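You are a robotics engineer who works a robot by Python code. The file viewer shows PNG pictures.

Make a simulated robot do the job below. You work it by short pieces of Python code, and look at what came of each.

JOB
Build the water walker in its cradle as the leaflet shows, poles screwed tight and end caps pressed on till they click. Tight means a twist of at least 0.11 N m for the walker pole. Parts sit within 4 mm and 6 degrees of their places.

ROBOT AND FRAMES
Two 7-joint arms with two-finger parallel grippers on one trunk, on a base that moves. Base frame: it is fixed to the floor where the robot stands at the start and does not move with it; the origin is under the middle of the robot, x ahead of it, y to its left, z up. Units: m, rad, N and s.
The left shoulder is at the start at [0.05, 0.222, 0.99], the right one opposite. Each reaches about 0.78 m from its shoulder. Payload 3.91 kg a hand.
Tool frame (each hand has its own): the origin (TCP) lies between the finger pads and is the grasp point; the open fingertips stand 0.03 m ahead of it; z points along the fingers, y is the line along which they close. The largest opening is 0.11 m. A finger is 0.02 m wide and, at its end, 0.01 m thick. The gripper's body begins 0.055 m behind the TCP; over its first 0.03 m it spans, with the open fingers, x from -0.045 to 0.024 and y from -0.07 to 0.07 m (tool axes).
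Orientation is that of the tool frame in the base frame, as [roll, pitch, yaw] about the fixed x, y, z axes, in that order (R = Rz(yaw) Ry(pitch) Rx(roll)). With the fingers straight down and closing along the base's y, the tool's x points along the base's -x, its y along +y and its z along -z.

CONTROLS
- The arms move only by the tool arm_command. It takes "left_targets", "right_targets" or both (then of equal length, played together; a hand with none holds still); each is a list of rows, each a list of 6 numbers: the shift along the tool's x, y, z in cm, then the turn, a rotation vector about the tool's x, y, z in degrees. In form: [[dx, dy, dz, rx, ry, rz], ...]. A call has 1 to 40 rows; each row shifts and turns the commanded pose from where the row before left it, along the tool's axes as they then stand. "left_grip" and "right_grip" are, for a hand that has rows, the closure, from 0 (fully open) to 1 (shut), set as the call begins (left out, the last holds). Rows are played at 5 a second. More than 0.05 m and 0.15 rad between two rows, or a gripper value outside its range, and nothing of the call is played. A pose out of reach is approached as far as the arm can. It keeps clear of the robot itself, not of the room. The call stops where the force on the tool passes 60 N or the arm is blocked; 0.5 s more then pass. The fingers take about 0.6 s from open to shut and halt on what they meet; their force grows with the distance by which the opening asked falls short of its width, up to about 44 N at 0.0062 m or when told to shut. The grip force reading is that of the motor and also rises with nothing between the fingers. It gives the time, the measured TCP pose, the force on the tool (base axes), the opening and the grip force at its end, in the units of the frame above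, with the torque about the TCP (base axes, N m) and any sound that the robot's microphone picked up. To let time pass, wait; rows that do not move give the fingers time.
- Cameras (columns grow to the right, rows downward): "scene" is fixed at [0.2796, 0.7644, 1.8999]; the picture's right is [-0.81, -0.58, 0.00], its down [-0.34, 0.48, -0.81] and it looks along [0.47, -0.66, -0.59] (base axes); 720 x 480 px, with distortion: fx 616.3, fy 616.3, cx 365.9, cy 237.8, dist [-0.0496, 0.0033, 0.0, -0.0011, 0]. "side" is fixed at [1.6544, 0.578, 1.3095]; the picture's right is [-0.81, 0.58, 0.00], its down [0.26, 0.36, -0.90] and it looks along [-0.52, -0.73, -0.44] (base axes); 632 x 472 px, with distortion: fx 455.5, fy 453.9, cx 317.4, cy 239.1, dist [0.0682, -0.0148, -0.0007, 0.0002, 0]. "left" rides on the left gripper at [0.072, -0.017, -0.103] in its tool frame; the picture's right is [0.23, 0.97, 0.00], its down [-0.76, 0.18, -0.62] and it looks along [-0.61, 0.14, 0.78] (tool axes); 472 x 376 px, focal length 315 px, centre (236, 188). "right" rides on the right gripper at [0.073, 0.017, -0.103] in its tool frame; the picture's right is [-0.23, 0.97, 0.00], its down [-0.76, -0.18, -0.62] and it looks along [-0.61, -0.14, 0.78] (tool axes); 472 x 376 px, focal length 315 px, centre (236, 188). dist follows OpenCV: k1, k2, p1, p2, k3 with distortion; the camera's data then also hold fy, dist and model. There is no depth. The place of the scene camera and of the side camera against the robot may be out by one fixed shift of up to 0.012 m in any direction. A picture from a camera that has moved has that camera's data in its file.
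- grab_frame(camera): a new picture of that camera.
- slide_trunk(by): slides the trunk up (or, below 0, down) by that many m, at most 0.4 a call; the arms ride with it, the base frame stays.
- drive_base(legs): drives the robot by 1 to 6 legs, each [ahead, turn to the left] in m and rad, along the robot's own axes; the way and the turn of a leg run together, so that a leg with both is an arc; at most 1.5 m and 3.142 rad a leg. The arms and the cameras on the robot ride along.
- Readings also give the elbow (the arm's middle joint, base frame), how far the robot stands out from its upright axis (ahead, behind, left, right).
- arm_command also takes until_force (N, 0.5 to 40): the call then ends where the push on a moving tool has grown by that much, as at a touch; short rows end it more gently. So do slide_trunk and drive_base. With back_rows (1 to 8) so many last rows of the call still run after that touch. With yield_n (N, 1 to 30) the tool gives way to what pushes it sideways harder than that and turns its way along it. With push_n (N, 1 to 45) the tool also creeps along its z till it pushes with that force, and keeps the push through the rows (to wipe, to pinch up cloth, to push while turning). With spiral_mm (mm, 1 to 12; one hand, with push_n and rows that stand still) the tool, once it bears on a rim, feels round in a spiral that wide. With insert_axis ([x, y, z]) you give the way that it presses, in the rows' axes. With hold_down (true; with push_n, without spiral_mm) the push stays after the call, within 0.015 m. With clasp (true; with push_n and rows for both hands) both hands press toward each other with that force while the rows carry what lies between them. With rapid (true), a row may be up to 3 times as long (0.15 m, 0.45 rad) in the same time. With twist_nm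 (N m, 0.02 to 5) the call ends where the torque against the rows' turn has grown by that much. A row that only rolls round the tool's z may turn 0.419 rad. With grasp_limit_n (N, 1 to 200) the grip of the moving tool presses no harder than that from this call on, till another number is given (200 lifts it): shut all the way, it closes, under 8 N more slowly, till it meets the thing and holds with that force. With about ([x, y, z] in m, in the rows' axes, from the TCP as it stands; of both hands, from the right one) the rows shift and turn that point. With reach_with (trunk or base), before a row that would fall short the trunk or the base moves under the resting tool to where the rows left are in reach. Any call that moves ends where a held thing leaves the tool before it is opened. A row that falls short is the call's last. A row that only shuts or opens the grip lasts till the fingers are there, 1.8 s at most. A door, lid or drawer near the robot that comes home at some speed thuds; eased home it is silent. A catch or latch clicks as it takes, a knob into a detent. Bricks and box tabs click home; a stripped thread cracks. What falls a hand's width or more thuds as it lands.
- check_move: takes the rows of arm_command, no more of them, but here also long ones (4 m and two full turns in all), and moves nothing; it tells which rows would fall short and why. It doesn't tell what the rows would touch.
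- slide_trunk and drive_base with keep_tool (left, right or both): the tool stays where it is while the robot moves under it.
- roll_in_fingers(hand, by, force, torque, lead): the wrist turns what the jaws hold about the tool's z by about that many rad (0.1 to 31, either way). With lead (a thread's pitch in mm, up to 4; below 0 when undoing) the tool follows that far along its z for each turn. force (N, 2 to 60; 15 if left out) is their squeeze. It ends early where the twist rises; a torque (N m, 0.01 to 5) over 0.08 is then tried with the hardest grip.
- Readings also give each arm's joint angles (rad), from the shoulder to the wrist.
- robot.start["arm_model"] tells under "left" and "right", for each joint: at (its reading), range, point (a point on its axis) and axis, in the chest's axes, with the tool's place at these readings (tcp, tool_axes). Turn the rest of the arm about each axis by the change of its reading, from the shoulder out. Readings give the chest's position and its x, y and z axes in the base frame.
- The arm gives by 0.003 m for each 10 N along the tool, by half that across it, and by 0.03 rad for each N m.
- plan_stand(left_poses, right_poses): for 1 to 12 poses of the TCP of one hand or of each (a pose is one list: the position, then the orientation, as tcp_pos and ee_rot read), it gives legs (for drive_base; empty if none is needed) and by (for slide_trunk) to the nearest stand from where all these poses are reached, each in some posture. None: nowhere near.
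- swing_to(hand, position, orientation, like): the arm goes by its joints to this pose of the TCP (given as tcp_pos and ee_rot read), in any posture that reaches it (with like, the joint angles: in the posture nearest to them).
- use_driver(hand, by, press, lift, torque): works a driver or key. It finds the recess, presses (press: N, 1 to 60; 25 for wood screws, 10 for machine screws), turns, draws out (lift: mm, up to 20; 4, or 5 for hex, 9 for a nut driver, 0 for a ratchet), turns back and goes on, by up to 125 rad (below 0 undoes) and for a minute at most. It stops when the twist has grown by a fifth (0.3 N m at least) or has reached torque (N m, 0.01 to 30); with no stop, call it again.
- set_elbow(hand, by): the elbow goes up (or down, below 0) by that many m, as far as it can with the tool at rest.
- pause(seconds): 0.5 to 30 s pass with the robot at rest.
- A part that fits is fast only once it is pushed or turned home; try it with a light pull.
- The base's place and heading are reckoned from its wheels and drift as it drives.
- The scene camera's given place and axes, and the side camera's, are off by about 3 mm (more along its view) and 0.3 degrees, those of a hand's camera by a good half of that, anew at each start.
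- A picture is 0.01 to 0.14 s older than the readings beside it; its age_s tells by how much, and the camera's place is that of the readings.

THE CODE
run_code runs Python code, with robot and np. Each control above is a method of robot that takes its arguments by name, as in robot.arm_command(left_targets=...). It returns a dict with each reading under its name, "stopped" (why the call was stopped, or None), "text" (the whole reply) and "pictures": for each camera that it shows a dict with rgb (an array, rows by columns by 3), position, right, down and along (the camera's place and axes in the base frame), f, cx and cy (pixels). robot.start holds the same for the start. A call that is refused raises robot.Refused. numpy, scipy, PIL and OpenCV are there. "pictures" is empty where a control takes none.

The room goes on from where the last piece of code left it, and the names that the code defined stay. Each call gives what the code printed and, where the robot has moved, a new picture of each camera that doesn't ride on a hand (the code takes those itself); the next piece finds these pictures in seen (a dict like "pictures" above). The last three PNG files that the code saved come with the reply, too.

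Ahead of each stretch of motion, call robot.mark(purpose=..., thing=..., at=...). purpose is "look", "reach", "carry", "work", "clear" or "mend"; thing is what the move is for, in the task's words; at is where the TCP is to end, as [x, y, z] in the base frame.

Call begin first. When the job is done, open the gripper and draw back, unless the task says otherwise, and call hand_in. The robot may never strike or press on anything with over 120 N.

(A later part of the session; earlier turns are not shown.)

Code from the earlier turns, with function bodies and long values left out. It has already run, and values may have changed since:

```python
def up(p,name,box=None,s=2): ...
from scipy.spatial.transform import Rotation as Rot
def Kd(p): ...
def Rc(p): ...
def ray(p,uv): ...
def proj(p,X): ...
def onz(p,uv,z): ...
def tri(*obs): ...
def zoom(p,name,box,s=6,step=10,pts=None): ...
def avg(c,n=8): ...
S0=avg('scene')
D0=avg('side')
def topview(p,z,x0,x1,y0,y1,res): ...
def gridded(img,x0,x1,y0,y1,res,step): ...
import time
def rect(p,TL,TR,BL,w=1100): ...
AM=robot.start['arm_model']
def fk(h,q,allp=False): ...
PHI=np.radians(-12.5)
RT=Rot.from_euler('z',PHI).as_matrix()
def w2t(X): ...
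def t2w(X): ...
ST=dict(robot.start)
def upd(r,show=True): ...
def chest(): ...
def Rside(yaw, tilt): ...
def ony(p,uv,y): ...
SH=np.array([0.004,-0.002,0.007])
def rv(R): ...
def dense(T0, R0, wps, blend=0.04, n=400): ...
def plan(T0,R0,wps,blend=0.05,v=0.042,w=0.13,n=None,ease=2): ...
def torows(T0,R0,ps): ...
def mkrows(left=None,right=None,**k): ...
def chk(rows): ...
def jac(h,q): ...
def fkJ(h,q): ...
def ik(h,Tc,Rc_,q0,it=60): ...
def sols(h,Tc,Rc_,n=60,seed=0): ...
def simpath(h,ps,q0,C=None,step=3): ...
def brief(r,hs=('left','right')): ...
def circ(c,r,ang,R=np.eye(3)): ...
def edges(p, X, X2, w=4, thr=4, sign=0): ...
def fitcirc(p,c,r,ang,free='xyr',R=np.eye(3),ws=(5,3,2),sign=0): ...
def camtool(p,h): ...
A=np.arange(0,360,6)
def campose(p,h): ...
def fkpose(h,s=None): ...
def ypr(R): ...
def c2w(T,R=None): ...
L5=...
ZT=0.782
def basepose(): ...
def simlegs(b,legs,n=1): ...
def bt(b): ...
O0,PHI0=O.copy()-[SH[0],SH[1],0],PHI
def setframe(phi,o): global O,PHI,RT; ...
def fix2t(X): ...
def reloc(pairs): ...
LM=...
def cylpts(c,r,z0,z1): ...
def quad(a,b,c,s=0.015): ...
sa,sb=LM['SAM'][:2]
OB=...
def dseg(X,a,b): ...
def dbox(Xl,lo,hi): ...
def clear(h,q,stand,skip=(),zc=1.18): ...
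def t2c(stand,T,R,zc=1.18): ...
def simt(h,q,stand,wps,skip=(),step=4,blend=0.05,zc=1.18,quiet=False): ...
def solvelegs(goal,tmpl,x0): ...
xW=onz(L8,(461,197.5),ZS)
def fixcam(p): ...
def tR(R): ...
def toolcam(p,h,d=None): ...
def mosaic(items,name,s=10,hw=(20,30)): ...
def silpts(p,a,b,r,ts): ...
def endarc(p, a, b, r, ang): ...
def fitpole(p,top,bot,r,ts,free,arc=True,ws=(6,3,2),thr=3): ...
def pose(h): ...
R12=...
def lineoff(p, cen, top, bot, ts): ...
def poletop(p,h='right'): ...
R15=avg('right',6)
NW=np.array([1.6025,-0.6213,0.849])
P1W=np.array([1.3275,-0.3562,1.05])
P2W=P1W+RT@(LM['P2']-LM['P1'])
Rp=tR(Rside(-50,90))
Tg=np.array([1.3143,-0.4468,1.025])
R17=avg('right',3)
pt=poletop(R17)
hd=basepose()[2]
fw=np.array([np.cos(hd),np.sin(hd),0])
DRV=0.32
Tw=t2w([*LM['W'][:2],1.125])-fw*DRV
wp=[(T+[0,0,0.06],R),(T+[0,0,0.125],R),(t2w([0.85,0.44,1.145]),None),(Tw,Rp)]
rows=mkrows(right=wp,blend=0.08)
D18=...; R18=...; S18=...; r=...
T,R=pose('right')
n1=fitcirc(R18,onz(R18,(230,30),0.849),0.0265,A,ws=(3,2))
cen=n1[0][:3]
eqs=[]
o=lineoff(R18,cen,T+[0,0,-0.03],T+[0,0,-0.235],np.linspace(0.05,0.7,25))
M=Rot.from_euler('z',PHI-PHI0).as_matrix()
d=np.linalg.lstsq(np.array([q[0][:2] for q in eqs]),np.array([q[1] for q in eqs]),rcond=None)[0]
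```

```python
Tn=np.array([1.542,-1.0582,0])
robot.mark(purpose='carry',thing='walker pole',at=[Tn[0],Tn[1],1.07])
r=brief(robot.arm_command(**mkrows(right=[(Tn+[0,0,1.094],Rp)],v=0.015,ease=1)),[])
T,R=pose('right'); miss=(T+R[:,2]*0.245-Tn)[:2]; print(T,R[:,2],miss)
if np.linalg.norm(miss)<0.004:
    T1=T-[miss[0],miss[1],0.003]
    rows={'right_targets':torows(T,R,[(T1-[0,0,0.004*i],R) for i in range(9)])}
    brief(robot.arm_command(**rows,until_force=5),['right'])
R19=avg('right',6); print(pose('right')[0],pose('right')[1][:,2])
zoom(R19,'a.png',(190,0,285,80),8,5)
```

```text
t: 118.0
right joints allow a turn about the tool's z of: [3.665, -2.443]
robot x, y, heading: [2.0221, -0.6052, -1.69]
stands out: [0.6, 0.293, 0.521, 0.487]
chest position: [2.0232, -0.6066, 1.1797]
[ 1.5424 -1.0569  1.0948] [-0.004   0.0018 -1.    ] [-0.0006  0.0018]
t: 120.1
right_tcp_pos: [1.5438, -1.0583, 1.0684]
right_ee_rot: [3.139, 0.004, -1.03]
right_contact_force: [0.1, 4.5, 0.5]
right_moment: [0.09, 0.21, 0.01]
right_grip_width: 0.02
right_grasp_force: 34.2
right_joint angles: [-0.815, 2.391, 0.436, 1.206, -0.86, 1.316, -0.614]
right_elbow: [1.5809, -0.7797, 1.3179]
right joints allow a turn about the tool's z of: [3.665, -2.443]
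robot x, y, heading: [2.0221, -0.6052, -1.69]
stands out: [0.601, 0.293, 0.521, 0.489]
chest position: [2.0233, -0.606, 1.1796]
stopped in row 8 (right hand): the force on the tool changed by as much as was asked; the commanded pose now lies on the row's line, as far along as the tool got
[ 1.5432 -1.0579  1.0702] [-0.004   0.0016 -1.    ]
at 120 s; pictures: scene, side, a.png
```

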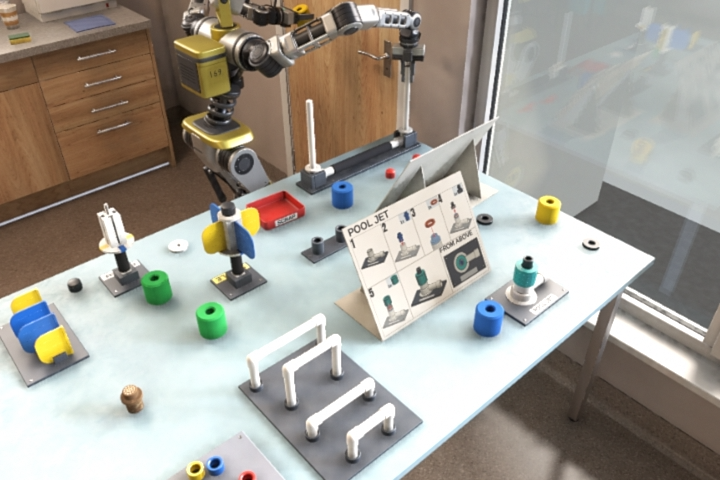

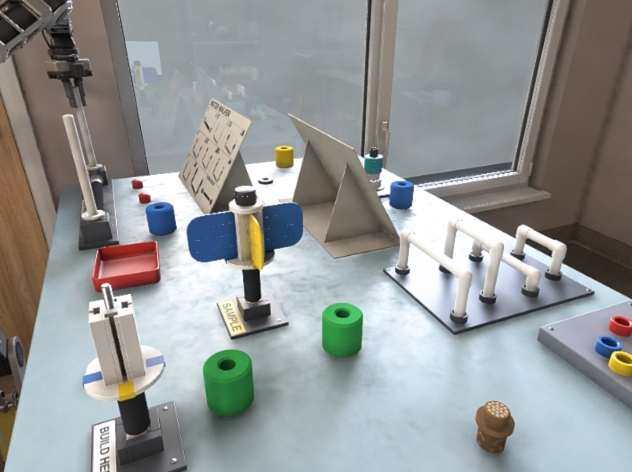

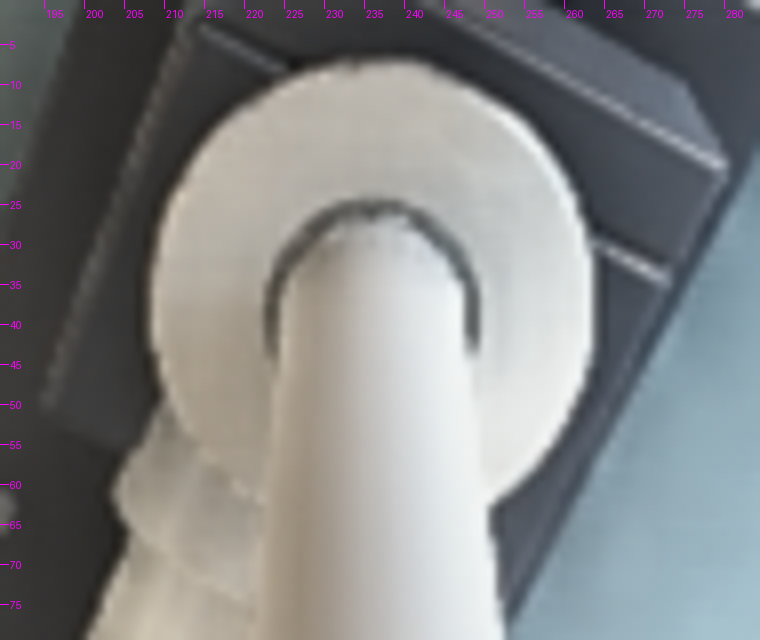

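```python
robot.mark(purpose='work',thing='walker pole',at=[Tn[0],Tn[1],1.063])
brief(robot.roll_in_fingers(hand='right',by=26,force=15,torque=0.16,lead=2.5),['right'])
R20=avg('right',6);D20=avg('side',6);L20=avg('left',3); print(pose('right')[0],pose('right')[1][:,2]); print(poletop(R20))
zoom(R20,'a.png',(0,0,472,280),3,20)
```

```text
t: 177.2
right_tcp_pos: [1.5408, -1.0548, 1.0635]
right_ee_rot: [-3.141, 0.015, 1.608]
right_contact_force: [-0.2, -0.3, 0.9]
right_mean force: [-0.35, -0.26, 0.15]
right_moment: [0.02, 0.03, -0.02]
right_grip_width: 0.0323
right_grasp_force: 0.1
right_joint angles: [-0.733, 2.557, 0.099, 1.244, -0.538, 1.15, 2.875]
right_elbow: [1.6153, -0.7906, 1.3496]
robot x, y, heading: [2.0221, -0.6052, -1.69]
stands out: [0.55, 0.293, 0.521, 0.483]
chest position: [2.0233, -0.6066, 1.1794]
fingers rolled: 16.214
strokes: 13
[ 1.5416 -1.0559  1.0641] [ 0.0026 -0.0158 -0.9999]
((array([ 0.0033,  0.0008, -0.029 ,  0.0087]), 0.34, 25), array([ 1.5422, -1.0521,  1.0931]))
at 177 s; pictures: scene, side, a.png
```

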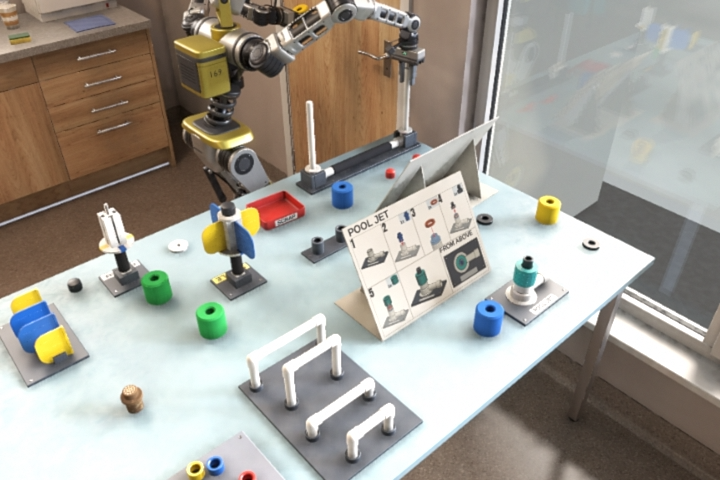

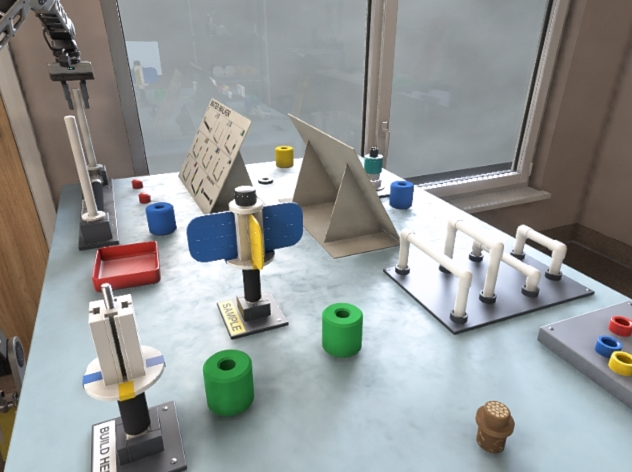

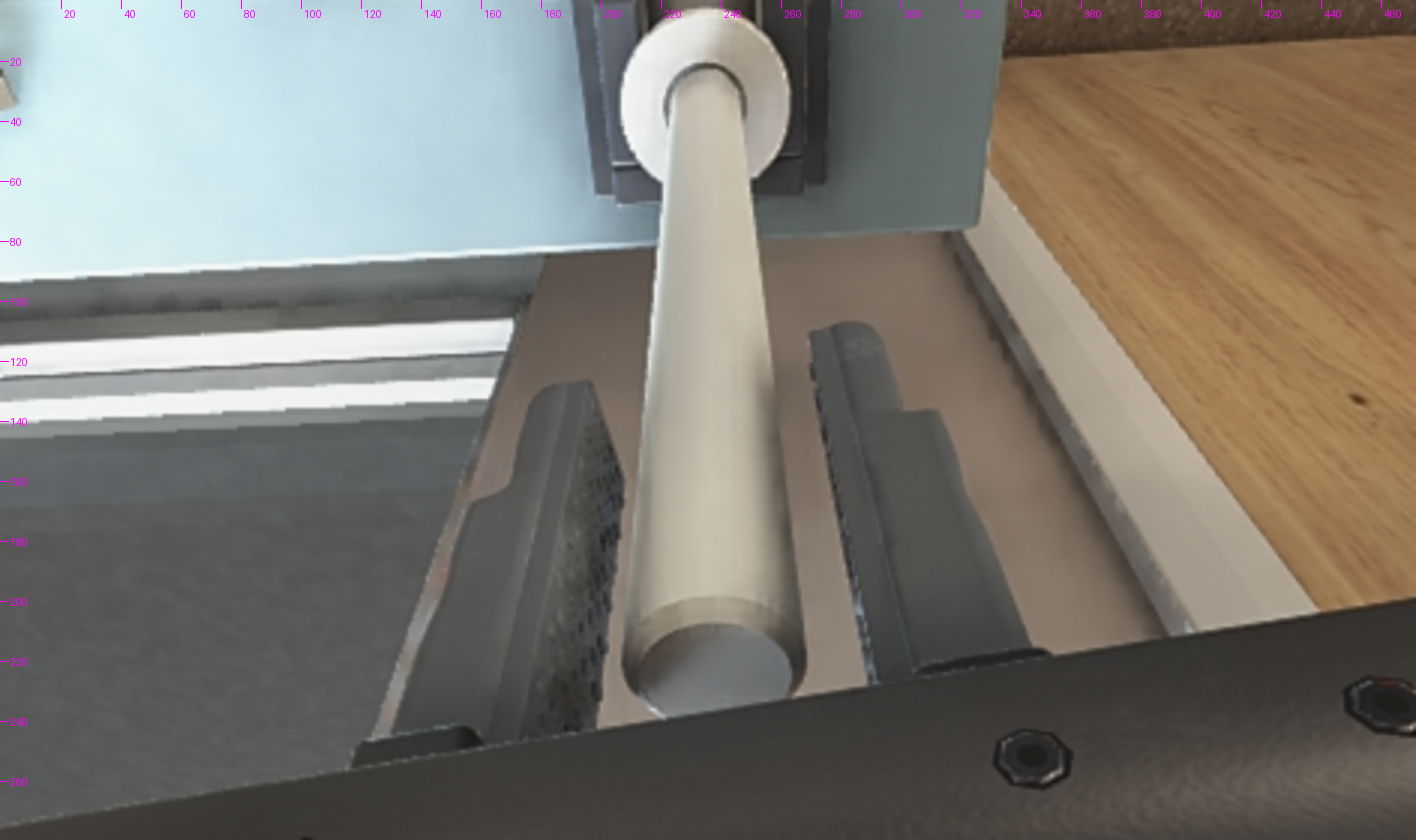

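```python
T,R=pose('right'); yaw=np.degrees(np.arctan2(R[1,0],R[0,0]))
rows=torows(T,R,[(np.array([1.5418,-1.057,1.064]),Rside(yaw+8,90))])+[[0,0,0,0,0,-23.5]]*7+[[0,0,0,0,0,-12]]
if chk({'right_targets':rows}):
    brief(robot.arm_command(right_targets=rows),['right'])
    R21=avg('right',6); print(pose('right')[0],pose('right')[1][:,2]); print(poletop(R21))
    mosaic([(p,(237,215),None) for p in (R15,R20,R21)],'a.png',6,(40,30))
    zoom(D20,'b.png',(50,70,110,130),10,5)
```

```text
9 rows: every row is in reach
t: 179.4
right_tcp_pos: [1.5419, -1.0566, 1.0629]
right_ee_rot: [3.135, -0.001, -1.448]
right_contact_force: [-0.1, -0.3, -0.7]
right_moment: [-0.02, -0.04, -0.01]
right_grip_width: 0.0323
right_grasp_force: 0.0
right_joint angles: [-0.92, 2.265, 0.703, 1.225, -1.082, 1.412, -0.11]
right_elbow: [1.5565, -0.771, 1.2887]
right joints allow a turn about the tool's z of: [3.316, -2.967]
robot x, y, heading: [2.0221, -0.6052, -1.69]
stands out: [0.606, 0.293, 0.521, 0.513]
chest position: [2.0231, -0.6066, 1.1797]
[ 1.5407 -1.0549  1.0633] [-0.0075 -0.0006 -1.    ]
((array([ 0.0073,  0.0019, -0.0344,  0.0087]), 0.56, 29), array([ 1.54  , -1.0624,  1.0977]))
at 179 s; pictures: scene, side, z.png, a.png, b.png
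```

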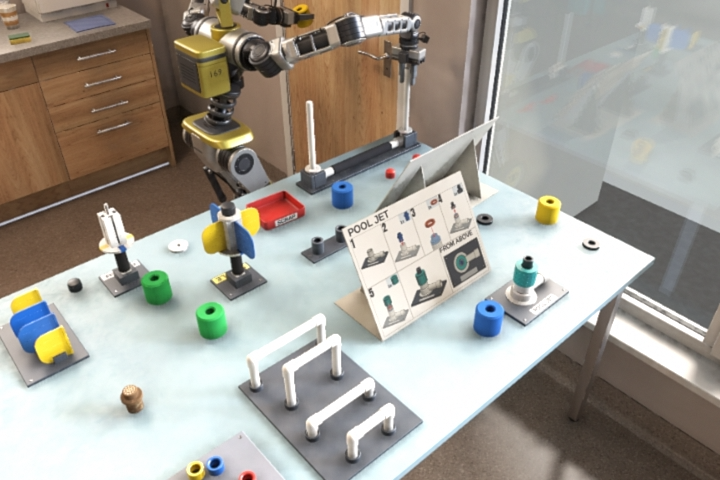

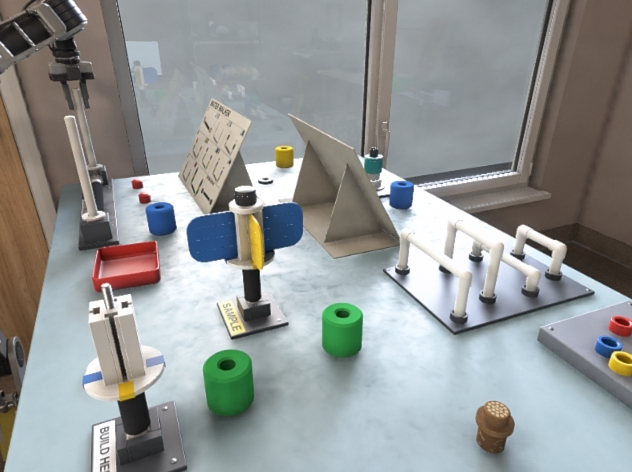

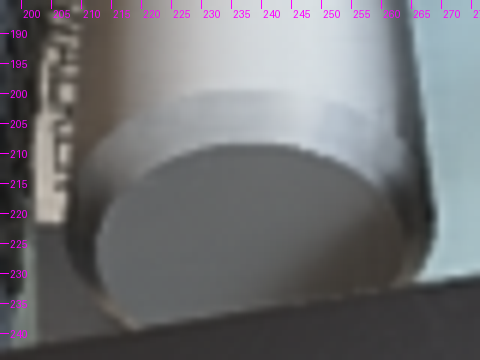

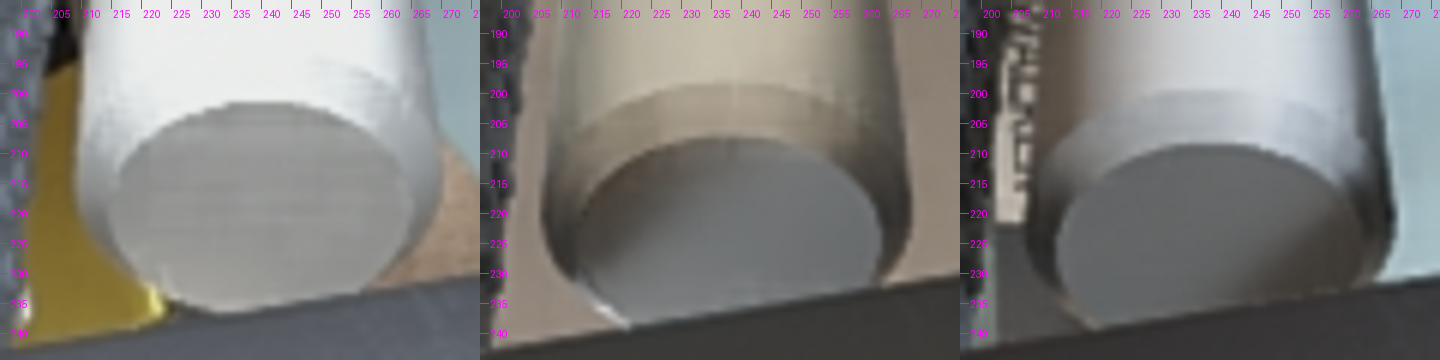

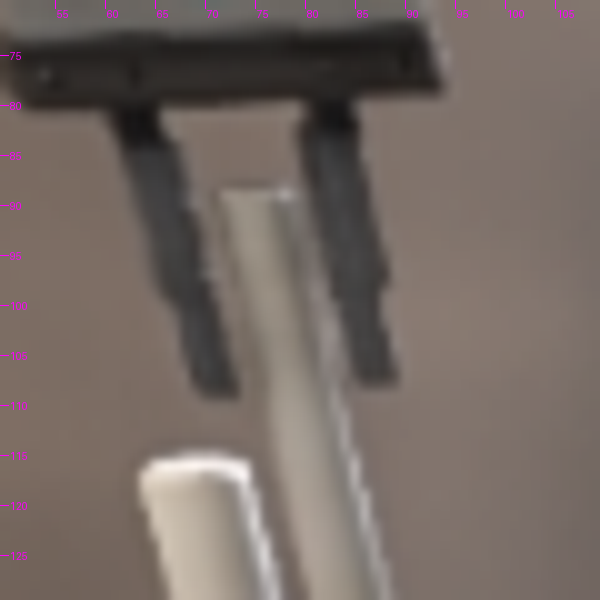

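```python
brief(robot.arm_command(right_targets=[[0]*6],right_grip=1,grasp_limit_n=30),['right'])
y0=ST['right_ee_rot'][2]
rows=[[0,0,0.005,0,0,7.0]]*24
brief(robot.arm_command(right_targets=rows,twist_nm=0.15),['right'])
print(pose('right')[0], (y0-ST['right_ee_rot'][2])%(2*np.pi))
```

```text
t: 180.4
right_tcp_pos: [1.5417, -1.0564, 1.063]
right_ee_rot: [3.137, -0.003, -1.448]
right_contact_force: [0.1, 0.0, 0.0]
right_mean force: [0.03, -0.36, 0.29]
right_moment: [0.0, -0.04, 0.0]
right_grip_width: 0.0203
right_grasp_force: 29.7
right_joint angles: [-0.92, 2.264, 0.703, 1.225, -1.08, 1.412, -0.113]
right_elbow: [1.5565, -0.771, 1.2887]
right joints allow a turn about the tool's z of: [3.316, -2.967]
robot x, y, heading: [2.0221, -0.6052, -1.69]
stands out: [0.606, 0.293, 0.521, 0.513]
chest position: [2.0232, -0.6067, 1.1798]
t: 185.3
right_tcp_pos: [1.5415, -1.0555, 1.0619]
right_ee_rot: [-3.141, -0.003, 2.318]
right_contact_force: [-0.7, 0.3, 0.1]
right_moment: [0.0, 0.0, -0.18]
right_grip_width: 0.0203
right_grasp_force: 29.0
right_joint angles: [-0.794, 2.414, 0.356, 1.229, -0.806, 1.267, 2.297]
right_elbow: [1.5848, -0.7803, 1.3239]
right joints allow a turn about the tool's z of: [0.698, -5.411]
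robot x, y, heading: [2.0221, -0.6052, -1.69]
stands out: [0.562, 0.293, 0.521, 0.491]
chest position: [2.0232, -0.6065, 1.1801]
stopped in row 22 (right hand): the torque grew by the amount asked; the commanded pose is now the measured one
[ 1.5424 -1.0554  1.0633] 2.517185307179586
at 185 s; pictures: scene, side
```

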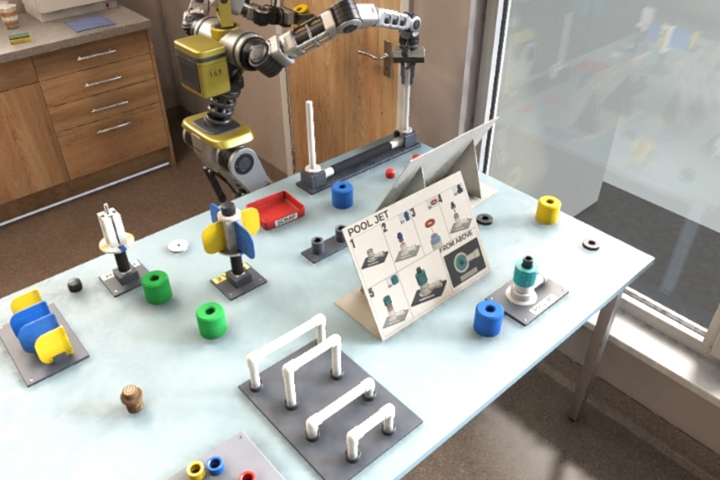

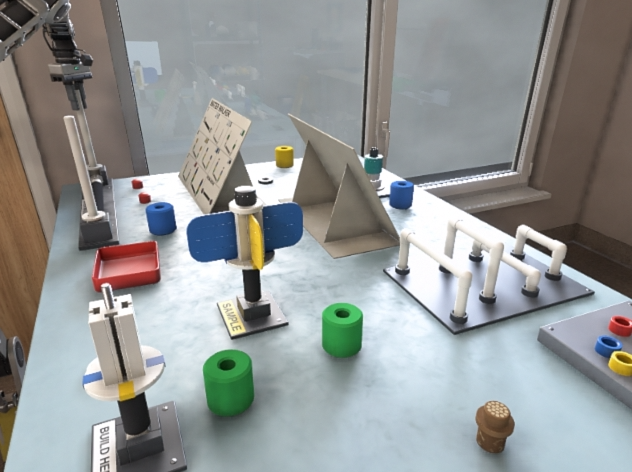

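```python
WW=np.array([1.5418,-1.0565,0.849]); setframe(PHI,WW-RT@LM['W']); print(bt(basepose()))
OB['pW']=cylpts(LM['W'],0.011,0.85,1.09)
# close side-camera measurements
g1=fitcirc(D0,onz(D0,(227.5,364.5),0.854),0.031,A,ws=(2,2))[0]; g2=fitcirc(D0,onz(D0,(342.5,313.5),0.854),0.031,A,ws=(2,2))[0]
print(fix2t(g1[:3]),fix2t(g2[:3]))
for z in(0.91,0.92,0.93):
    d=fitcirc(D0,onz(D0,(124,371),z),0.045,A,ws=(5,3,2)); print(z,fix2t(d[0][:3]),d[0][3],d[1:])
print('plate',[fix2t(onz(D0,uv,0.793)) for uv in[(175,402),(186.5,467),(92,424)]])
print('disc',fix2t(tri((S0,(117,242)),(D0,(124,371)))[0]))
for n,a,b in [('blue +a tip',(209,208),(187,232)),('blue -a tip',(254,248),(302.5,222)),('yellow +b tip',(202,240),(259,243))]:
    X,e=tri((S0,a),(D0,b)); print(n,fix2t(X),e)
zoom(S0,'a.png',(85,190,275,345),6); zoom(D0,'b.png',(70,175,380,472),3.5,20)
```

```text
[  1.3997   0.5703 -88.0401]
[0.8158 1.1628 0.847 ] [0.6068 1.117  0.847 ]
0.91 [0.9449 1.1863 0.903 ] 0.04628088507474383 (0.33, 53)
0.92 [0.9438 1.199  0.913 ] 0.045157725715154654 (0.38, 53)
0.93 [0.9427 1.2116 0.923 ] 0.043983945777094295 (0.29, 53)
plate [array([0.8932, 1.1436, 0.786 ]), array([0.8939, 1.2597, 0.786 ]), array([1.0026, 1.1375, 0.786 ])]
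disc [0.9458 1.1931 0.9092]
blue +a tip [0.8274 0.9673 0.9779] [0.0022, 0.0022]
blue -a tip [0.6189 0.964  0.9587] [0.0022, 0.0022]
yellow +b tip [0.7254 1.0479 0.9709] [0.0014, 0.0014]
at 185 s; pictures: a.png, b.png
```

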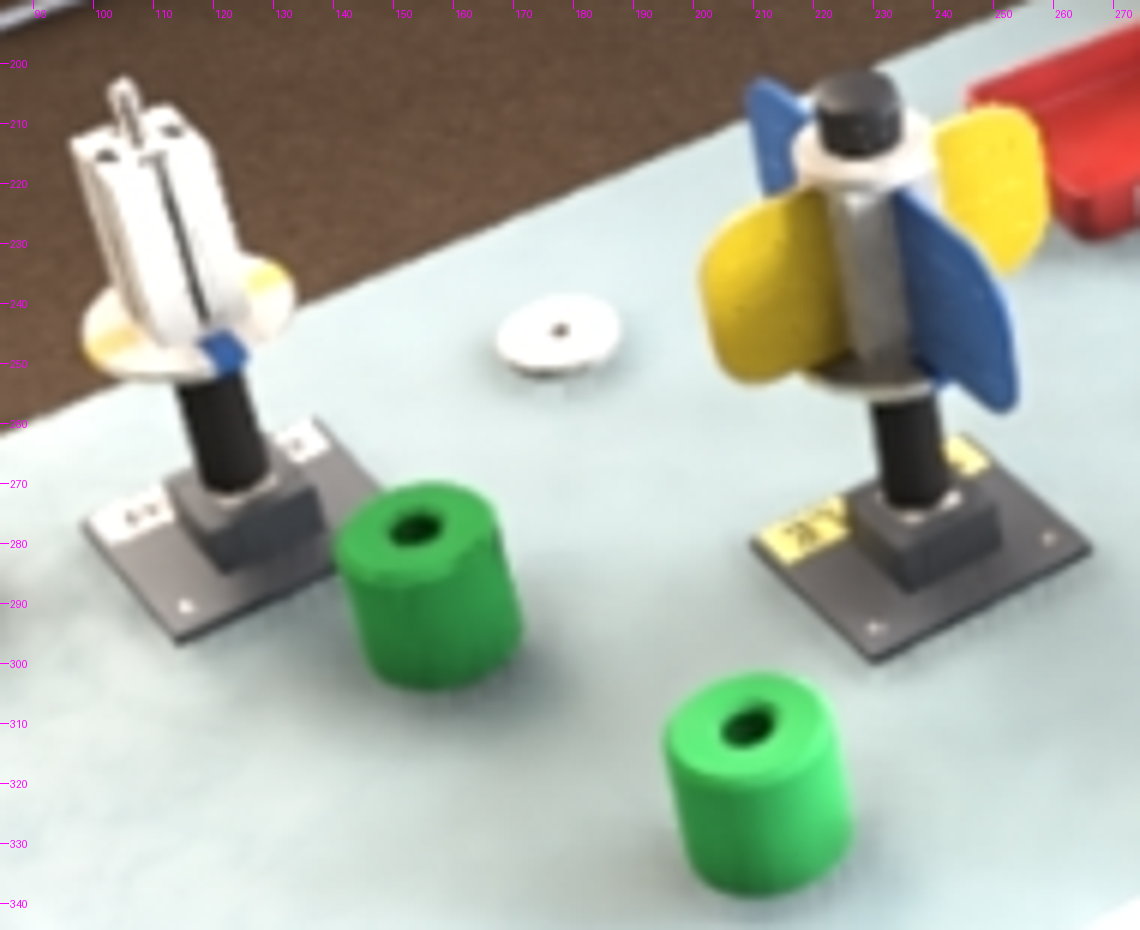

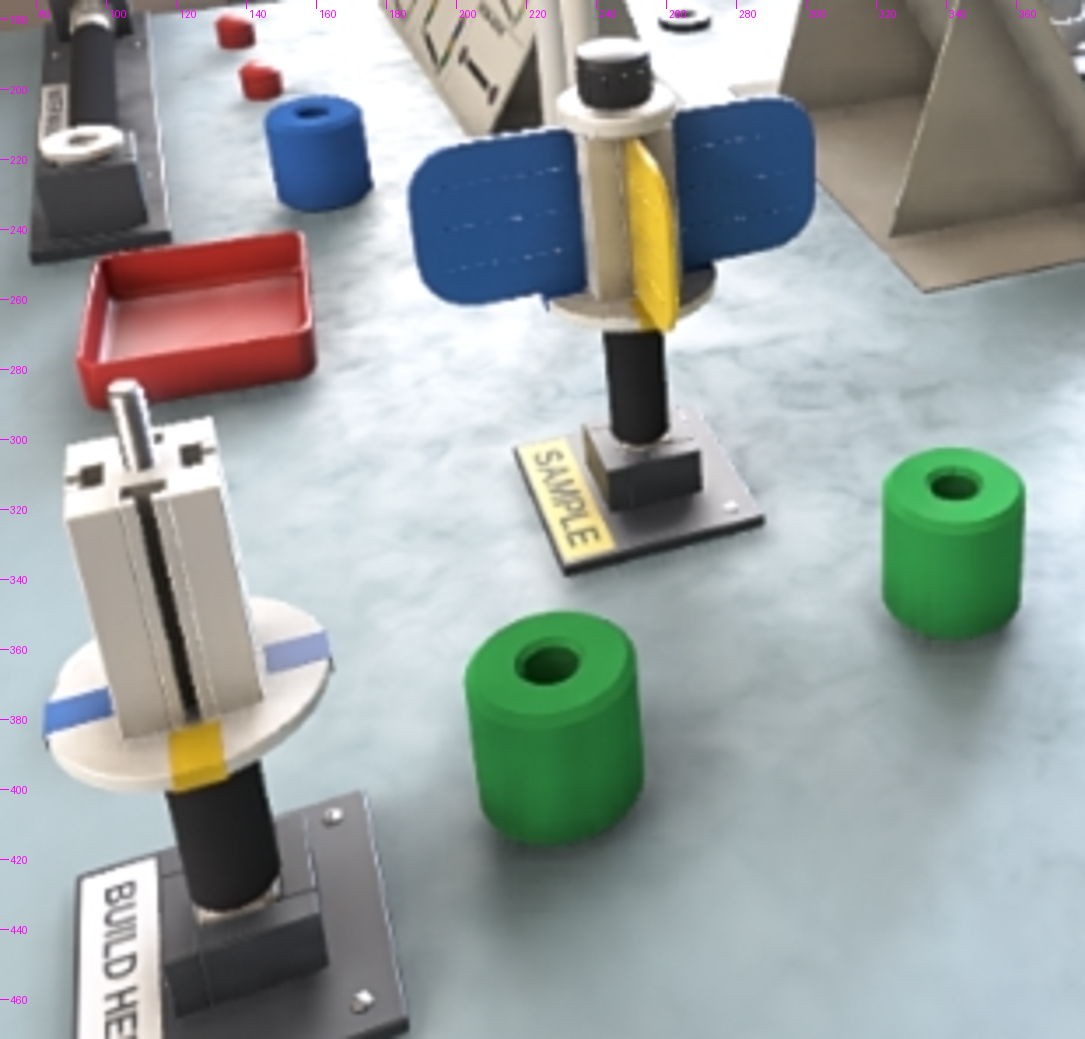

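```python
LM['G1']=np.array([0.816,1.1625,0.847]);LM['BLD']=np.array([0.9445,1.196,1.031])
OB['build']=np.vstack([cylpts(LM['BLD'],0.018,ZT,0.91),cylpts(LM['BLD'],0.04,ZT,0.825),cylpts(LM['BLD'],0.031,0.91,1.01),cylpts(LM['BLD'],0.006,1.0,1.035),cylpts(LM['BLD'],0.047,.903,.915)])
OB['sample']=np.vstack([cylpts(LM['SAM'],0.035,ZT,1.035),cylpts(LM['SAM'],0.047,.903,.915),quad([sa-.107,sb,.913],[sa+.107,sb,.913],[sa-.107,sb,1.005]),quad([sa,sb-.107,.913],[sa,sb+.107,.913],[sa,sb-.107,1.005])])
def tpose(h):
    T,R=pose(h); return w2t(T),RT.T@R
def dirv(y): return np.array([np.cos(np.radians(y)),np.sin(np.radians(y)),0])
def adv(s,d): return np.array([*(np.array(s[:2])+dirv(s[2])[:2]*d),s[2]])
def P3(k,z): return np.array([LM[k][0],LM[k][1],z])
s2=bt(basepose()); Tt,Rt=tpose('right')
for back,yaw in [(0.8,265),(0.95,265)]:
    print('--- back',back,yaw)
    s0=adv(s2,-back); sh=np.r_[s2[:2]-s0[:2],0]; g=P3('G1',0.82); Rg=Rside(yaw,30)
    hi_=g+[-0.02,0.06,0.36]
    q=np.array(ST['right_joint angles'])
    q=simt('right',q,s2,[(Tt+[0,0,0.09],Rt),(Tt+[0,0.06,0.13],Rside(170,90))],skip=('pW',),quiet=True)
    q=simt('right',q,s0,[(hi_-[0,0,0.03],Rside(250,55)),(g+[-0.025,0.08,0.07],Rg),(g,Rg)],skip=('G1',),quiet=True)
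    s1=adv(s2,-0.48); sh=np.r_[s0[:2]-s1[:2],0]; Rn_=Rside(245,30)
    q=simt('right',q,s0,[(g+[-0.04,0.03,0.06],Rg),(g+[-0.04,0.03,0.3],Rg),(P3('N',1.17)+sh,Rn_)],skip=('G1',),quiet=True)
    q=simt('right',q,s1,[(P3('N',0.887),Rn_)],skip=('G1','pN','sN'),quiet=True)
    q=simt('right',q,s1,[(P3('N',0.94)-dirv(245)*0.1,Rn_),(P3('N',1.12)-dirv(245)*0.15,Rside(225,30))],skip=('G1','pN','sN'),quiet=True)
    g=P3('G2',0.82); Rg=Rside(212,30)
    q=simt('right',q,s0,[(g-dirv(212)*0.06+[0,0,0.3],Rg),(g-dirv(212)*0.06+[0,0,0.08],Rg),(g,Rg)],skip=('G1','G2'),quiet=True)
    s3=adv(s2,-0.08); sh=np.r_[s0[:2]-s3[:2],0]
    q=simt('right',q,s0,[(g+[0,0.03,0.3],Rg),(P3('W',1.18)+sh,Rn_)],skip=('G1','G2'),quiet=True)
    q=simt('right',q,s3,[(P3('W',0.887),Rn_)],skip=('G1','pW','sW'),quiet=True)
```

```text
--- back 0.8 265
8 end [-0.43  2.34  0.4   1.33 -0.87  1.59  1.87] elbow [ 0.16 -0.43  0.18] maxerr 0.000 margin 0.11 jump 0.10 (0.112, 'wall/body', 0)
23 end [ 1.96  2.55 -2.44  1.7  -0.49  0.39 -1.78] elbow [-0.17 -0.4  -0.1 ] maxerr 0.117 margin 0.00 jump 1.47 (0.012, 'rack/upper', 15)
20 end [ 1.02  1.02 -0.55  1.89  0.53 -1.56 -2.27] elbow [ 0.2  -0.47 -0.07] maxerr 0.136 margin 0.00 jump 2.29 (0.019, 'build/upper', 19)
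9 end [ 0.43  0.95 -0.71  1.71 -0.02 -1.02 -1.81] elbow [ 0.14 -0.46 -0.16] maxerr 0.000 margin 0.47 jump 0.11 (0.056, 'B1/fing', 8)
10 end [ 1.77  1.14 -1.64  2.39  0.72 -2.01 -1.32] elbow [ 0.19 -0.48  0.03] maxerr 0.000 margin 0.00 jump 0.56 (0.029, 'sample/upper', 3)
20 end [ 2.51  2.34 -2.51  1.27  0.12 -0.39 -2.09] elbow [-0.05 -0.44 -0.17] maxerr 0.000 margin 0.01 jump 0.18 (0.028, 'sample/body', 17)
22 end [ 1.71  1.13 -1.44  1.69  0.76 -1.27 -2.07] elbow [ 0.19 -0.48  0.02] maxerr 0.000 margin 0.09 jump 0.15 (0.031, 'sample/body', 0)
9 end [ 1.15  1.02 -1.65  1.51  0.13 -0.89 -1.4 ] elbow [ 0.21 -0.47 -0.07] maxerr 0.000 margin 0.76 jump 0.10 (-0.026, 'pN/upper', 8)
--- back 0.95 265
8 end [-0.43  2.34  0.4   1.33 -0.87  1.59  1.87] elbow [ 0.16 -0.43  0.18] maxerr 0.000 margin 0.11 jump 0.10 (0.112, 'wall/body', 0)
23 end [ 2.5   2.48 -2.56  1.61 -1.6   0.43 -0.8 ] elbow [-0.07 -0.41 -0.19] maxerr 0.000 margin 0.00 jump 0.35 (0.003, 'rack/fore', 22)
17 end [ 1.94  1.22 -1.73  1.89 -2.36  1.29  1.23] elbow [ 0.16 -0.49  0.04] maxerr 0.000 margin 0.04 jump 0.27 (0.01, 'rack/fore', 0)
9 end [ 1.97  0.72 -2.57  1.74 -2.86  0.91  2.45] elbow [ 0.24 -0.45  0.03] maxerr 0.027 margin 0.00 jump 0.63 (0.11, 'B1/fing', 5)
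10 end [ 2.37  1.02 -2.3   2.39 -2.24  1.78  2.04] elbow [ 0.18 -0.47  0.11] maxerr 0.015 margin 0.00 jump 0.17 (0.147, 'B1/fing', 3)
19 end [ 1.15  1.23 -2.16  0.85 -2.86  0.42  2.25] elbow [ 0.15 -0.5  -0.06] maxerr 0.021 margin 0.00 jump 1.48 (0.022, 'sample/body', 17)
19 end [ 1.84  1.13 -1.61  1.69 -2.35  1.23  1.11] elbow [ 0.19 -0.48  0.04] maxerr 0.000 margin 0.01 jump 0.24 (0.023, 'sample/body', 0)
9 end [ 1.77  0.83 -2.57  1.57 -2.86  0.84  2.21] elbow [ 0.29 -0.39  0.06] maxerr 0.153 margin 0.00 jump 0.59 (0.009, 'pN/upper', 5)
at 185 s; pictures: none, as the robot has not moved
```

```python
def evalpath(h,q,stand,wps,skip=(),blend=0.05,zc=1.18,every=2):
    T,R=fk(h,q); W=[(t2c(stand,w[0],np.eye(3),zc)[0],None if w[1] is None else t2c(stand,w[0],w[1],zc)[1]) for w in wps]
    ps=plan(T,Rot.from_matrix(R).as_matrix(),W,blend=blend); worst=clear(h,q,stand,skip,zc);me=0;mm=9; lo,hi=np.array(AM[h]['range']).T; jump=0
    for i,(T,R) in enumerate(ps):
        q0=np.array(q); q,e,pts=ik(h,T,R,q,it=15); me=max(me,e); mm=min(mm,np.minimum(q-lo,hi-q).min()); jump=max(jump,np.abs(q-q0).max())
        if e>0.005: break
        if i%every==0 or i==len(ps)-1: worst=min(worst,clear(h,q,stand,skip,zc))
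    return q,dict(c=worst,e=round(float(me),3),m=round(float(mm),2),j=round(float(jump),2),el=pts[3].round(2).tolist(),n=len(ps))
def uniq(S,d=0.5):
    out=[]
    for s in S:
        if all(np.abs(s[1]-o[1]).max()>d or np.linalg.norm(s[2]-o[2])>0.05 for o in out): out.append(s)
    return out
t0=time.time()
for back in(0.95,1.1):
  for yaw in(258,268):
    s0=adv(s2,-back); g=P3('G1',0.82); Rg=Rside(yaw,30); print('G1',back,yaw)
    for m,q,el in uniq(sols('right',*t2c(s0,g,Rg),n=40)):
        if m<0.3 or q[1]>1.5: continue
        s1=adv(s2,-0.5); sh=np.r_[s0[:2]-s1[:2],0]; Rn_=Rside(260,30)
        q1,a=evalpath('right',q,s0,[(g+[-0.04,0.03,0.04],Rg),(g+[-0.04,0.03,0.3],Rg),(P3('N',1.17)+sh,Rn_)],skip=('G1',))
        q2,b=evalpath('right',q1,s1,[(P3('N',0.887),Rn_)],skip=('G1','pN','sN'))
        print('  ',q.round(2),el.round(2),a,'|',q2.round(2),b['c'],b['m'])
for d in(0.0,0.1):
  for yaw in(235,260):
    s3=adv(s2,-d); Rn_=Rside(yaw,30); print('W',d,yaw)
    for m,q,el in uniq(sols('right',*t2c(s3,P3('W',0.887),Rn_),n=40)):
        if m<0.2: continue
        q1,a=evalpath('right',q,s3,[(P3('W',1.17),Rn_)],skip=('pW','sW'))
        if a['c'][0]>0.02 and a['e']<0.002: print('  ',q.round(2),el.round(2),q1.round(2),a)
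print(time.time()-t0)
```

```text
0.25, 'el': [0.28, -0.3, -0.17], 'n': 18} | [ 0.29  0.09  0.41  1.62  0.21 -0.9   2.87] (0.056, 'B1/fing') 0.0
   [-0.43  0.39  0.74  1.68  1.12 -0.64  2.49] [-0.05 -0.35 -0.25] {'c': (-0.016, 'rack/fore'), 'e': 0.0, 'm': 0.0, 'j': 0.37, 'el': [0.28, -0.3, -0.17], 'n': 18} | [ 0.29  0.09  0.41  1.62  0.21 -0.9   2.87] (0.056, 'B1/fing') 0.0
   [ 0.2   0.01  1.33  1.68 -2.38  1.27 -1.19] [ 0.11 -0.24 -0.29] {'c': (-0.0, 'build/upper'), 'e': 0.0, 'm': 0.0, 'j': 0.13, 'el': [0.26, -0.35, -0.17], 'n': 18} | [ 0.2   0.48  0.05  1.62 -2.86  0.81  0.23] (0.078, 'B1/fing') 0.0
   [ 0.99  0.12  2.09  1.68  0.08 -1.62  1.19] [ 0.29 -0.28 -0.17] {'c': (-0.0, 'build/fore'), 'e': 0.0, 'm': 0.0, 'j': 0.2, 'el': [0.33, -0.12, -0.04], 'n': 18} | [ 0.75 -0.38  1.16  1.62  0.06 -1.    2.04] (0.056, 'B1/fing') 0.0
   [ 0.5  -0.02  1.61  1.68  0.54 -1.45  1.7 ] [ 0.19 -0.24 -0.26] {'c': (0.011, 'build/body'), 'e': 0.0, 'm': 0.0, 'j': 0.2, 'el': [0.28, -0.3, -0.17], 'n': 18} | [ 0.29  0.08  0.42  1.62  0.21 -0.9   2.86] (0.056, 'B1/fing') 0.02
G1 0.95 268
   [-0.48  0.51  0.71  1.58 -1.69  0.69 -0.94] [-0.05 -0.38 -0.23] {'c': (-0.009, 'rack/fore'), 'e': 0.0, 'm': 0.24, 'j': 0.18, 'el': [0.14, -0.5, 0.06], 'n': 18} | [-1.15  2.03  0.65  1.77 -2.86  0.64  1.8 ] (0.147, 'B1/fing') 0.0
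   [-0.18  0.26  0.99  1.58 -1.98  1.06 -1.07] [ 0.01 -0.31 -0.28] {'c': (-0.031, 'rack/fore'), 'e': 0.0, 'm': 0.43, 'j': 0.57, 'el': [0.19, -0.47, -0.08], 'n': 18} | [ 0.2   0.48  0.05  1.62 -2.86  0.81  0.23] (0.042, 'sample/upper') 0.0
   [-0.5   0.52  0.7   1.58  1.47 -0.67  2.21] [-0.06 -0.38 -0.23] {'c': (-0.008, 'rack/fore'), 'e': 0.0, 'm': 0.0, 'j': 0.73, 'el': [0.28, -0.3, -0.17], 'n': 18} | [ 0.29  0.09  0.41  1.62  0.21 -0.9   2.87] (0.056, 'B1/fing') 0.0
   [ 0.14  0.11  1.29  1.58 -2.26  1.37 -1.26] [ 0.1  -0.27 -0.29] {'c': (-0.008, 'build/upper'), 'e': 0.0, 'm': 0.06, 'j': 0.15, 'el': [0.25, -0.37, -0.16], 'n': 18} | [ 0.2   0.48  0.05  1.62 -2.86  0.81  0.23] (0.078, 'B1/fing') 0.0
   [ 0.21  0.1   1.35  1.58  0.83 -1.42  1.83] [ 0.11 -0.27 -0.29] {'c': (0.004, 'rack/fore'), 'e': 0.0, 'm': 0.0, 'j': 0.14, 'el': [0.28, -0.3, -0.17], 'n': 18} | [ 0.29  0.09  0.41  1.62  0.21 -0.9   2.87] (0.056, 'B1/fing') 0.0
   [ 0.47  0.07  1.6   1.58  0.58 -1.59  1.62] [ 0.18 -0.26 -0.26] {'c': (0.011, 'build/upper'), 'e': 0.0, 'm': 0.0, 'j': 0.21, 'el': [0.28, -0.3, -0.17], 'n': 18} | [ 0.29  0.09  0.41  1.62  0.21 -0.9   2.87] (0.056, 'B1/fing') 0.0
   [ 0.39  0.07  1.53  1.58 -2.49  1.55 -1.45] [ 0.16 -0.26 -0.27] {'c': (0.0, 'build/upper'), 'e': 0.0, 'm': 0.0, 'j': 0.18, 'el': [0.26, -0.35, -0.17], 'n': 18} | [ 0.2   0.48  0.05  1.62 -2.86  0.81  0.23] (0.078, 'B1/fing') 0.0
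G1 1.1 258
   [ 0.2   1.23 -0.73  1.31 -0.38 -0.19 -1.32] [ 0.09 -0.5  -0.11] {'c': (0.011, 'build/body'), 'e': 0.0, 'm': 0.0, 'j': 0.71, 'el': [0.15, -0.39, 0.23], 'n': 15} | [-1.15  2.57  0.02  1.67 -0.21 -0.72 -0.21] (0.078, 'B1/fing') 0.0
   [ 0.01  1.1  -0.35  1.31  0.26 -0.18 -2.17] [ 0.07 -0.48 -0.14] {'c': (0.011, 'build/body'), 'e': 0.0, 'm': 0.0, 'j': 0.49, 'el': [0.15, -0.5, 0.05], 'n': 15} | [-1.15  2.57  0.02  1.67 -0.21 -0.72 -0.21] (0.078, 'B1/fing') 0.0
   [-0.06  0.83  0.06  1.31 -2.31  0.34  0.02] [ 0.06 -0.44 -0.2 ] {'c': (0.0, 'rack/fore'), 'e': 0.0, 'm': 0.54, 'j': 0.19, 'el': [0.14, -0.49, 0.1], 'n': 15} | [-1.15  2.03  0.65  1.77 -2.86  0.64  1.8 ] (0.147, 'B1/fing') 0.0
   [ 0.11  0.42  0.56  1.31 -2.33  0.68 -0.6 ] [ 0.1  -0.35 -0.26] {'c': (-0.022, 'rack/fore'), 'e': 0.0, 'm': 0.25, 'j': 0.15, 'el': [0.22, -0.42, -0.13], 'n': 15} | [ 0.2   0.48  0.05  1.62 -2.86  0.81  0.23] (0.078, 'B1/fing') 0.0
   [ 0.14  0.38  0.61  1.31  0.78 -0.72  2.49] [ 0.1  -0.34 -0.27] {'c': (-0.023, 'rack/fore'), 'e': 0.0, 'm': 0.0, 'j': 0.16, 'el': [0.28, -0.3, -0.17], 'n': 15} | [ 0.29  0.09  0.41  1.62  0.21 -0.9   2.87] (0.056, 'B1/fing') 0.0
   [ 1.21  0.13  2.11  1.31 -0.12 -1.16  1.16] [ 0.32 -0.28 -0.11] {'c': (0.011, 'build/body'), 'e': 0.0, 'm': 0.0, 'j': 0.36, 'el': [0.33, -0.12, -0.04], 'n': 15} | [ 0.75 -0.38  1.16  1.62  0.06 -1.    2.04] (0.056, 'B1/fing') 0.0
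   [ 1.02  0.05  1.85  1.31  0.06 -1.16  1.4 ] [ 0.3  -0.26 -0.16] {'c': (0.011, 'build/body'), 'e': 0.0, 'm': 0.0, 'j': 0.11, 'el': [0.33, -0.12, -0.04], 'n': 15} | [ 0.75 -0.38  1.16  1.62  0.06 -1.    2.04] (0.056, 'B1/fing') 0.0
   [ 0.66  0.04  1.37  1.31  0.37 -1.08  1.8 ] [ 0.23 -0.25 -0.23] {'c': (0.011, 'build/body'), 'e': 0.0, 'm': 0.26, 'j': 0.1, 'el': [0.32, -0.2, -0.13], 'n': 15} | [ 0.53 -0.25  0.85  1.62  0.12 -0.97  2.35] (0.056, 'B1/fing') 0.15
   [ 0.52  1.29 -1.19  1.31  2.45  0.25  2.3 ] [ 0.11 -0.5  -0.08] {'c': (0.011, 'build/body'), 'e': 0.019, 'm': 0.0, 'j': 0.37, 'el': [0.14, -0.39, 0.23], 'n': 15} | [-1.07  2.57 -0.04  1.7   2.86  0.7   2.99] (0.135, 'B1/fing') 0.0
   [ 0.28  0.23  0.84  1.31 -2.47  0.86 -0.88] [ 0.14 -0.3  -0.27] {'c': (-0.025, 'rack/fore'), 'e': 0.0, 'm': 0.0, 'j': 0.11, 'el': [0.26, -0.35, -0.17], 'n': 15} | [ 0.2   0.48  0.05  1.62 -2.86  0.81  0.23] (0.078, 'B1/fing') 0.0
G1 1.1 268
   [ 0.04  1.11 -0.37  1.21 -1.08  0.13 -0.89] [ 0.07 -0.49 -0.14] {'c': (0.018, 'rack/fore'), 'e': 0.0, 'm': 0.0, 'j': 0.52, 'el': [0.15, -0.5, 0.04], 'n': 15} | [-1.15  2.03  0.65  1.77 -2.86  0.64  1.8 ] (0.147, 'B1/fing') 0.0
   [ 0.13  0.48  0.58  1.21  1.06 -0.79  2.24] [ 0.1  -0.37 -0.25] {'c': (-0.018, 'rack/fore'), 'e': 0.0, 'm': 0.0, 'j': 0.22, 'el': [0.28, -0.3, -0.17], 'n': 15} | [ 0.29  0.09  0.41  1.62  0.21 -0.9   2.87] (0.056, 'B1/fing') 0.0
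   [ 0.16  0.45  0.63  1.21 -2.11  0.83 -0.93] [ 0.11 -0.36 -0.26] {'c': (-0.019, 'rack/fore'), 'e': 0.0, 'm': 0.26, 'j': 0.16, 'el': [0.22, -0.43, -0.13], 'n': 15} | [ 0.2   0.48  0.05  1.62 -2.86  0.81  0.23] (0.078, 'B1/fing') 0.0
   [ 0.22  1.23 -0.74  1.21  0.49  0.08 -2.27] [ 0.09 -0.5  -0.11] {'c': (0.02, 'build/fing'), 'e': 0.0, 'm': 0.22, 'j': 0.18, 'el': [0.14, -0.43, 0.19], 'n': 15} | [-1.15  2.57  0.02  1.67 -0.21 -0.72 -0.21] (0.078, 'B1/fing') 0.0
   [ 0.29  0.31  0.85  1.21 -2.3   0.98 -1.08] [ 0.14 -0.33 -0.26] {'c': (-0.021, 'rack/fore'), 'e': 0.0, 'm': 0.03, 'j': 0.12, 'el': [0.26, -0.36, -0.16], 'n': 15} | [ 0.2   0.48  0.05  1.62 -2.86  0.81  0.23] (0.078, 'B1/fing') 0.0
   [ 1.02  0.15  1.86  1.21  0.   -1.31  1.32] [ 0.29 -0.29 -0.16] {'c': (0.02, 'build/fing'), 'e': 0.0, 'm': 0.0, 'j': 0.13, 'el': [0.33, -0.12, -0.04], 'n': 15} | [ 0.75 -0.38  1.16  1.62  0.06 -1.    2.04] (0.056, 'B1/fing') 0.0
   [ 0.65  0.13  1.37  1.21  0.43 -1.23  1.7 ] [ 0.23 -0.28 -0.23] {'c': (0.012, 'rack/fore'), 'e': 0.0, 'm': 0.17, 'j': 0.1, 'el': [0.32, -0.21, -0.14], 'n': 15} | [ 0.5  -0.22  0.79  1.62  0.14 -0.97  2.41] (0.056, 'B1/fing') 0.18
   [ 0.5   0.18  1.16  1.21 -2.54  1.15 -1.29] [ 0.2  -0.29 -0.25] {'c': (-0.008, 'rack/fore'), 'e': 0.0, 'm': 0.0, 'j': 0.2, 'el': [0.26, -0.35, -0.17], 'n': 15} | [ 0.2   0.48  0.05  1.62 -2.86  0.81  0.23] (0.078, 'B1/fing') 0.0
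   [ 1.29  1.26 -2.25  1.21 -1.48 -0.4   0.18] [ 0.15 -0.5  -0.04] {'c': (0.02, 'build/fing'), 'e': 0.0, 'm': 0.0, 'j': 1.21, 'el': [0.15, -0.39, 0.23], 'n': 15} | [-1.15  2.03  0.65  1.77 -2.86  0.64  1.8 ] (0.147, 'B1/fing') 0.0
W 0.0 235
W 0.0 260
   [ 0.14  0.06  0.53  1.82  0.32 -0.97  2.77] [ 0.11 -0.25 -0.29] [ 0.79  0.33  0.39  2.01  0.23 -1.82  3.  ] {'c': (0.067, 'sN/upper'), 'e': 0.0, 'm': 0.0, 'j': 0.13, 'el': [0.26, -0.33, -0.18], 'n': 9}
   [ 1.63 -0.18  2.36  1.82 -0.18 -1.15  0.9 ] [ 0.35 -0.18  0.  ] [ 2.34 -0.36  2.09  2.01 -0.99 -0.98  1.39] {'c': (0.132, 'pN/upper'), 'e': 0.0, 'm': 0.04, 'j': 0.14, 'el': [0.26, -0.13, 0.19], 'n': 9}
W 0.1 235
   [ 1.6   0.75 -2.36  1.37  0.39 -0.94 -0.99] [ 0.28 -0.41 -0.01] [ 2.26  0.89 -2.29  1.56  0.93 -1.13 -1.67] {'c': (0.038, 'pN/upper'), 'e': 0.0, 'm': 0.2, 'j': 0.11, 'el': [0.21, -0.44, 0.12], 'n': 9}
W 0.1 260
   [ 0.46  0.07  0.49  1.41  0.2  -0.85  2.75] [ 0.2  -0.25 -0.26] [ 0.99  0.19  0.36  1.6   0.03 -1.56  2.9 ] {'c': (0.075, 'pN/upper'), 'e': 0.0, 'm': 0.11, 'j': 0.12, 'el': [0.3, -0.29, -0.14], 'n': 9}
8.855443477630615
at 185 s; pictures: none, as the robot has not moved
```

```python
for n,uv in [('rack -a,+b',(51,103)),('rack -a,-b',(116,120)),('rack +a,-b',(153,73))]: 
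    X=onz(L5,uv,ZT+.004); print(n,(X-O0)@Rot.from_euler('z',PHI0).as_matrix())
for a,b in [((61.5,326),(109,73)),((38,290),(140,43))]:
    q_=dict(S0);q_['position']=S0['position']-SH; X,e=tri((q_,a),(L5,b)); print((X-O0)@Rot.from_euler('z',PHI0).as_matrix(),e)
res=[]
for back in(0.5,0.62,0.74,0.86,0.98):
  for yaw in(200,215,230,245,260):
    s0=adv(s2,-back); g=P3('G2',0.82); Rg=Rside(yaw,30)
    for m,q,el in uniq(sols('right',*t2c(s0,g,Rg),n=30)):
        if m<0.25: continue
        s3=adv(s2,-0.1); sh=np.r_[s0[:2]-s3[:2],0]; Rn_=Rside(275,30)
        q1,a=evalpath('right',q,s0,[(g+[-0.01,0.04,0.05],Rg),(g+[0,0.05,0.3],Rg)],skip=('G1','G2'))
        if a['c'][0]<0.02 or a['e']>0.002: continue
        q2,b=evalpath('right',q1,s0,[(P3('W',1.18)+sh,Rn_)],skip=('G1','G2'))
        q3,c=evalpath('right',q2,s3,[(P3('W',0.887),Rn_)],skip=('G1','pW','sW'))
        if c['c'][0]>0.02 and max(b['e'],c['e'])<0.002: print(back,yaw,q.round(2),el.round(2),a['c'],a['m'],'|',b['c'],b['m'],b['j'],'|',q3.round(2),c['c'],c['m'])
```

```text
rack -a,+b [0.7173 1.5406 0.786 ]
rack -a,-b [0.7234 1.3992 0.786 ]
rack +a,-b [0.9616 1.4    0.786 ]
[0.7529 1.4204 0.8821] [0.0048, 0.0048]
[0.921  1.419  0.8824] [0.0052, 0.0052]
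0.5 200 [ 1.97  1.68  2.25  1.2   2.47  1.02 -2.46] [ 0.01 -0.52 -0.03] (0.028, 'sample/body') 0.2 | (0.06, 'pN/fing') 0.0 0.13 | [ 1.36 -0.15  1.96  1.33  2.86  1.12 -1.86] (0.131, 'pN/upper') 0.0
0.5 215 [ 2.06  1.8   2.14  0.99  2.18  1.13 -2.38] [-0.02 -0.51 -0.05] (0.039, 'sample/body') 0.16 | (0.06, 'pN/fing') 0.0 0.31 | [ 1.36 -0.15  1.96  1.33  2.86  1.12 -1.86] (0.131, 'pN/upper') 0.0
0.5 230 [ 2.23  1.96  1.91  0.62  1.96  1.26 -2.23] [-0.05 -0.49 -0.09] (0.044, 'build/fore') 0.06 | (0.06, 'pN/fing') 0.0 1.29 | [ 1.46 -0.1   2.12  1.33  2.78  1.09 -1.98] (0.129, 'pN/upper') 0.09
0.5 230 [ 2.1   1.99  2.22  0.62 -1.36 -1.2   0.89] [-0.06 -0.49 -0.08] (0.042, 'build/fore') 0.08 | (0.06, 'pN/fing') 0.0 1.65 | [ 1.46 -0.1   2.12  1.33 -0.37 -1.09  1.16] (0.129, 'pN/upper') 0.16
0.62 245 [ 2.2   1.85  2.32  0.68  1.54  1.17 -2.31] [-0.02 -0.5  -0.07] (0.028, 'build/upper') 0.0 | (0.076, 'sample/fing') 0.0 0.15 | [ 1.37 -0.15  1.97  1.33  2.86  1.12 -1.87] (0.13, 'pN/upper') 0.0
0.98 245 [ 0.76  0.79  1.88  0.35  0.13 -0.78  1.53] [ 0.18 -0.45 -0.15] (0.02, 'build/upper') 0.45 | (0.04, 'build/upper') 0.28 0.09 | [ 0.88 -0.17  1.24  1.33  0.13 -1.16  1.82] (0.124, 'pN/upper') 0.21
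at 185 s; pictures: none, as the robot has not moved
```

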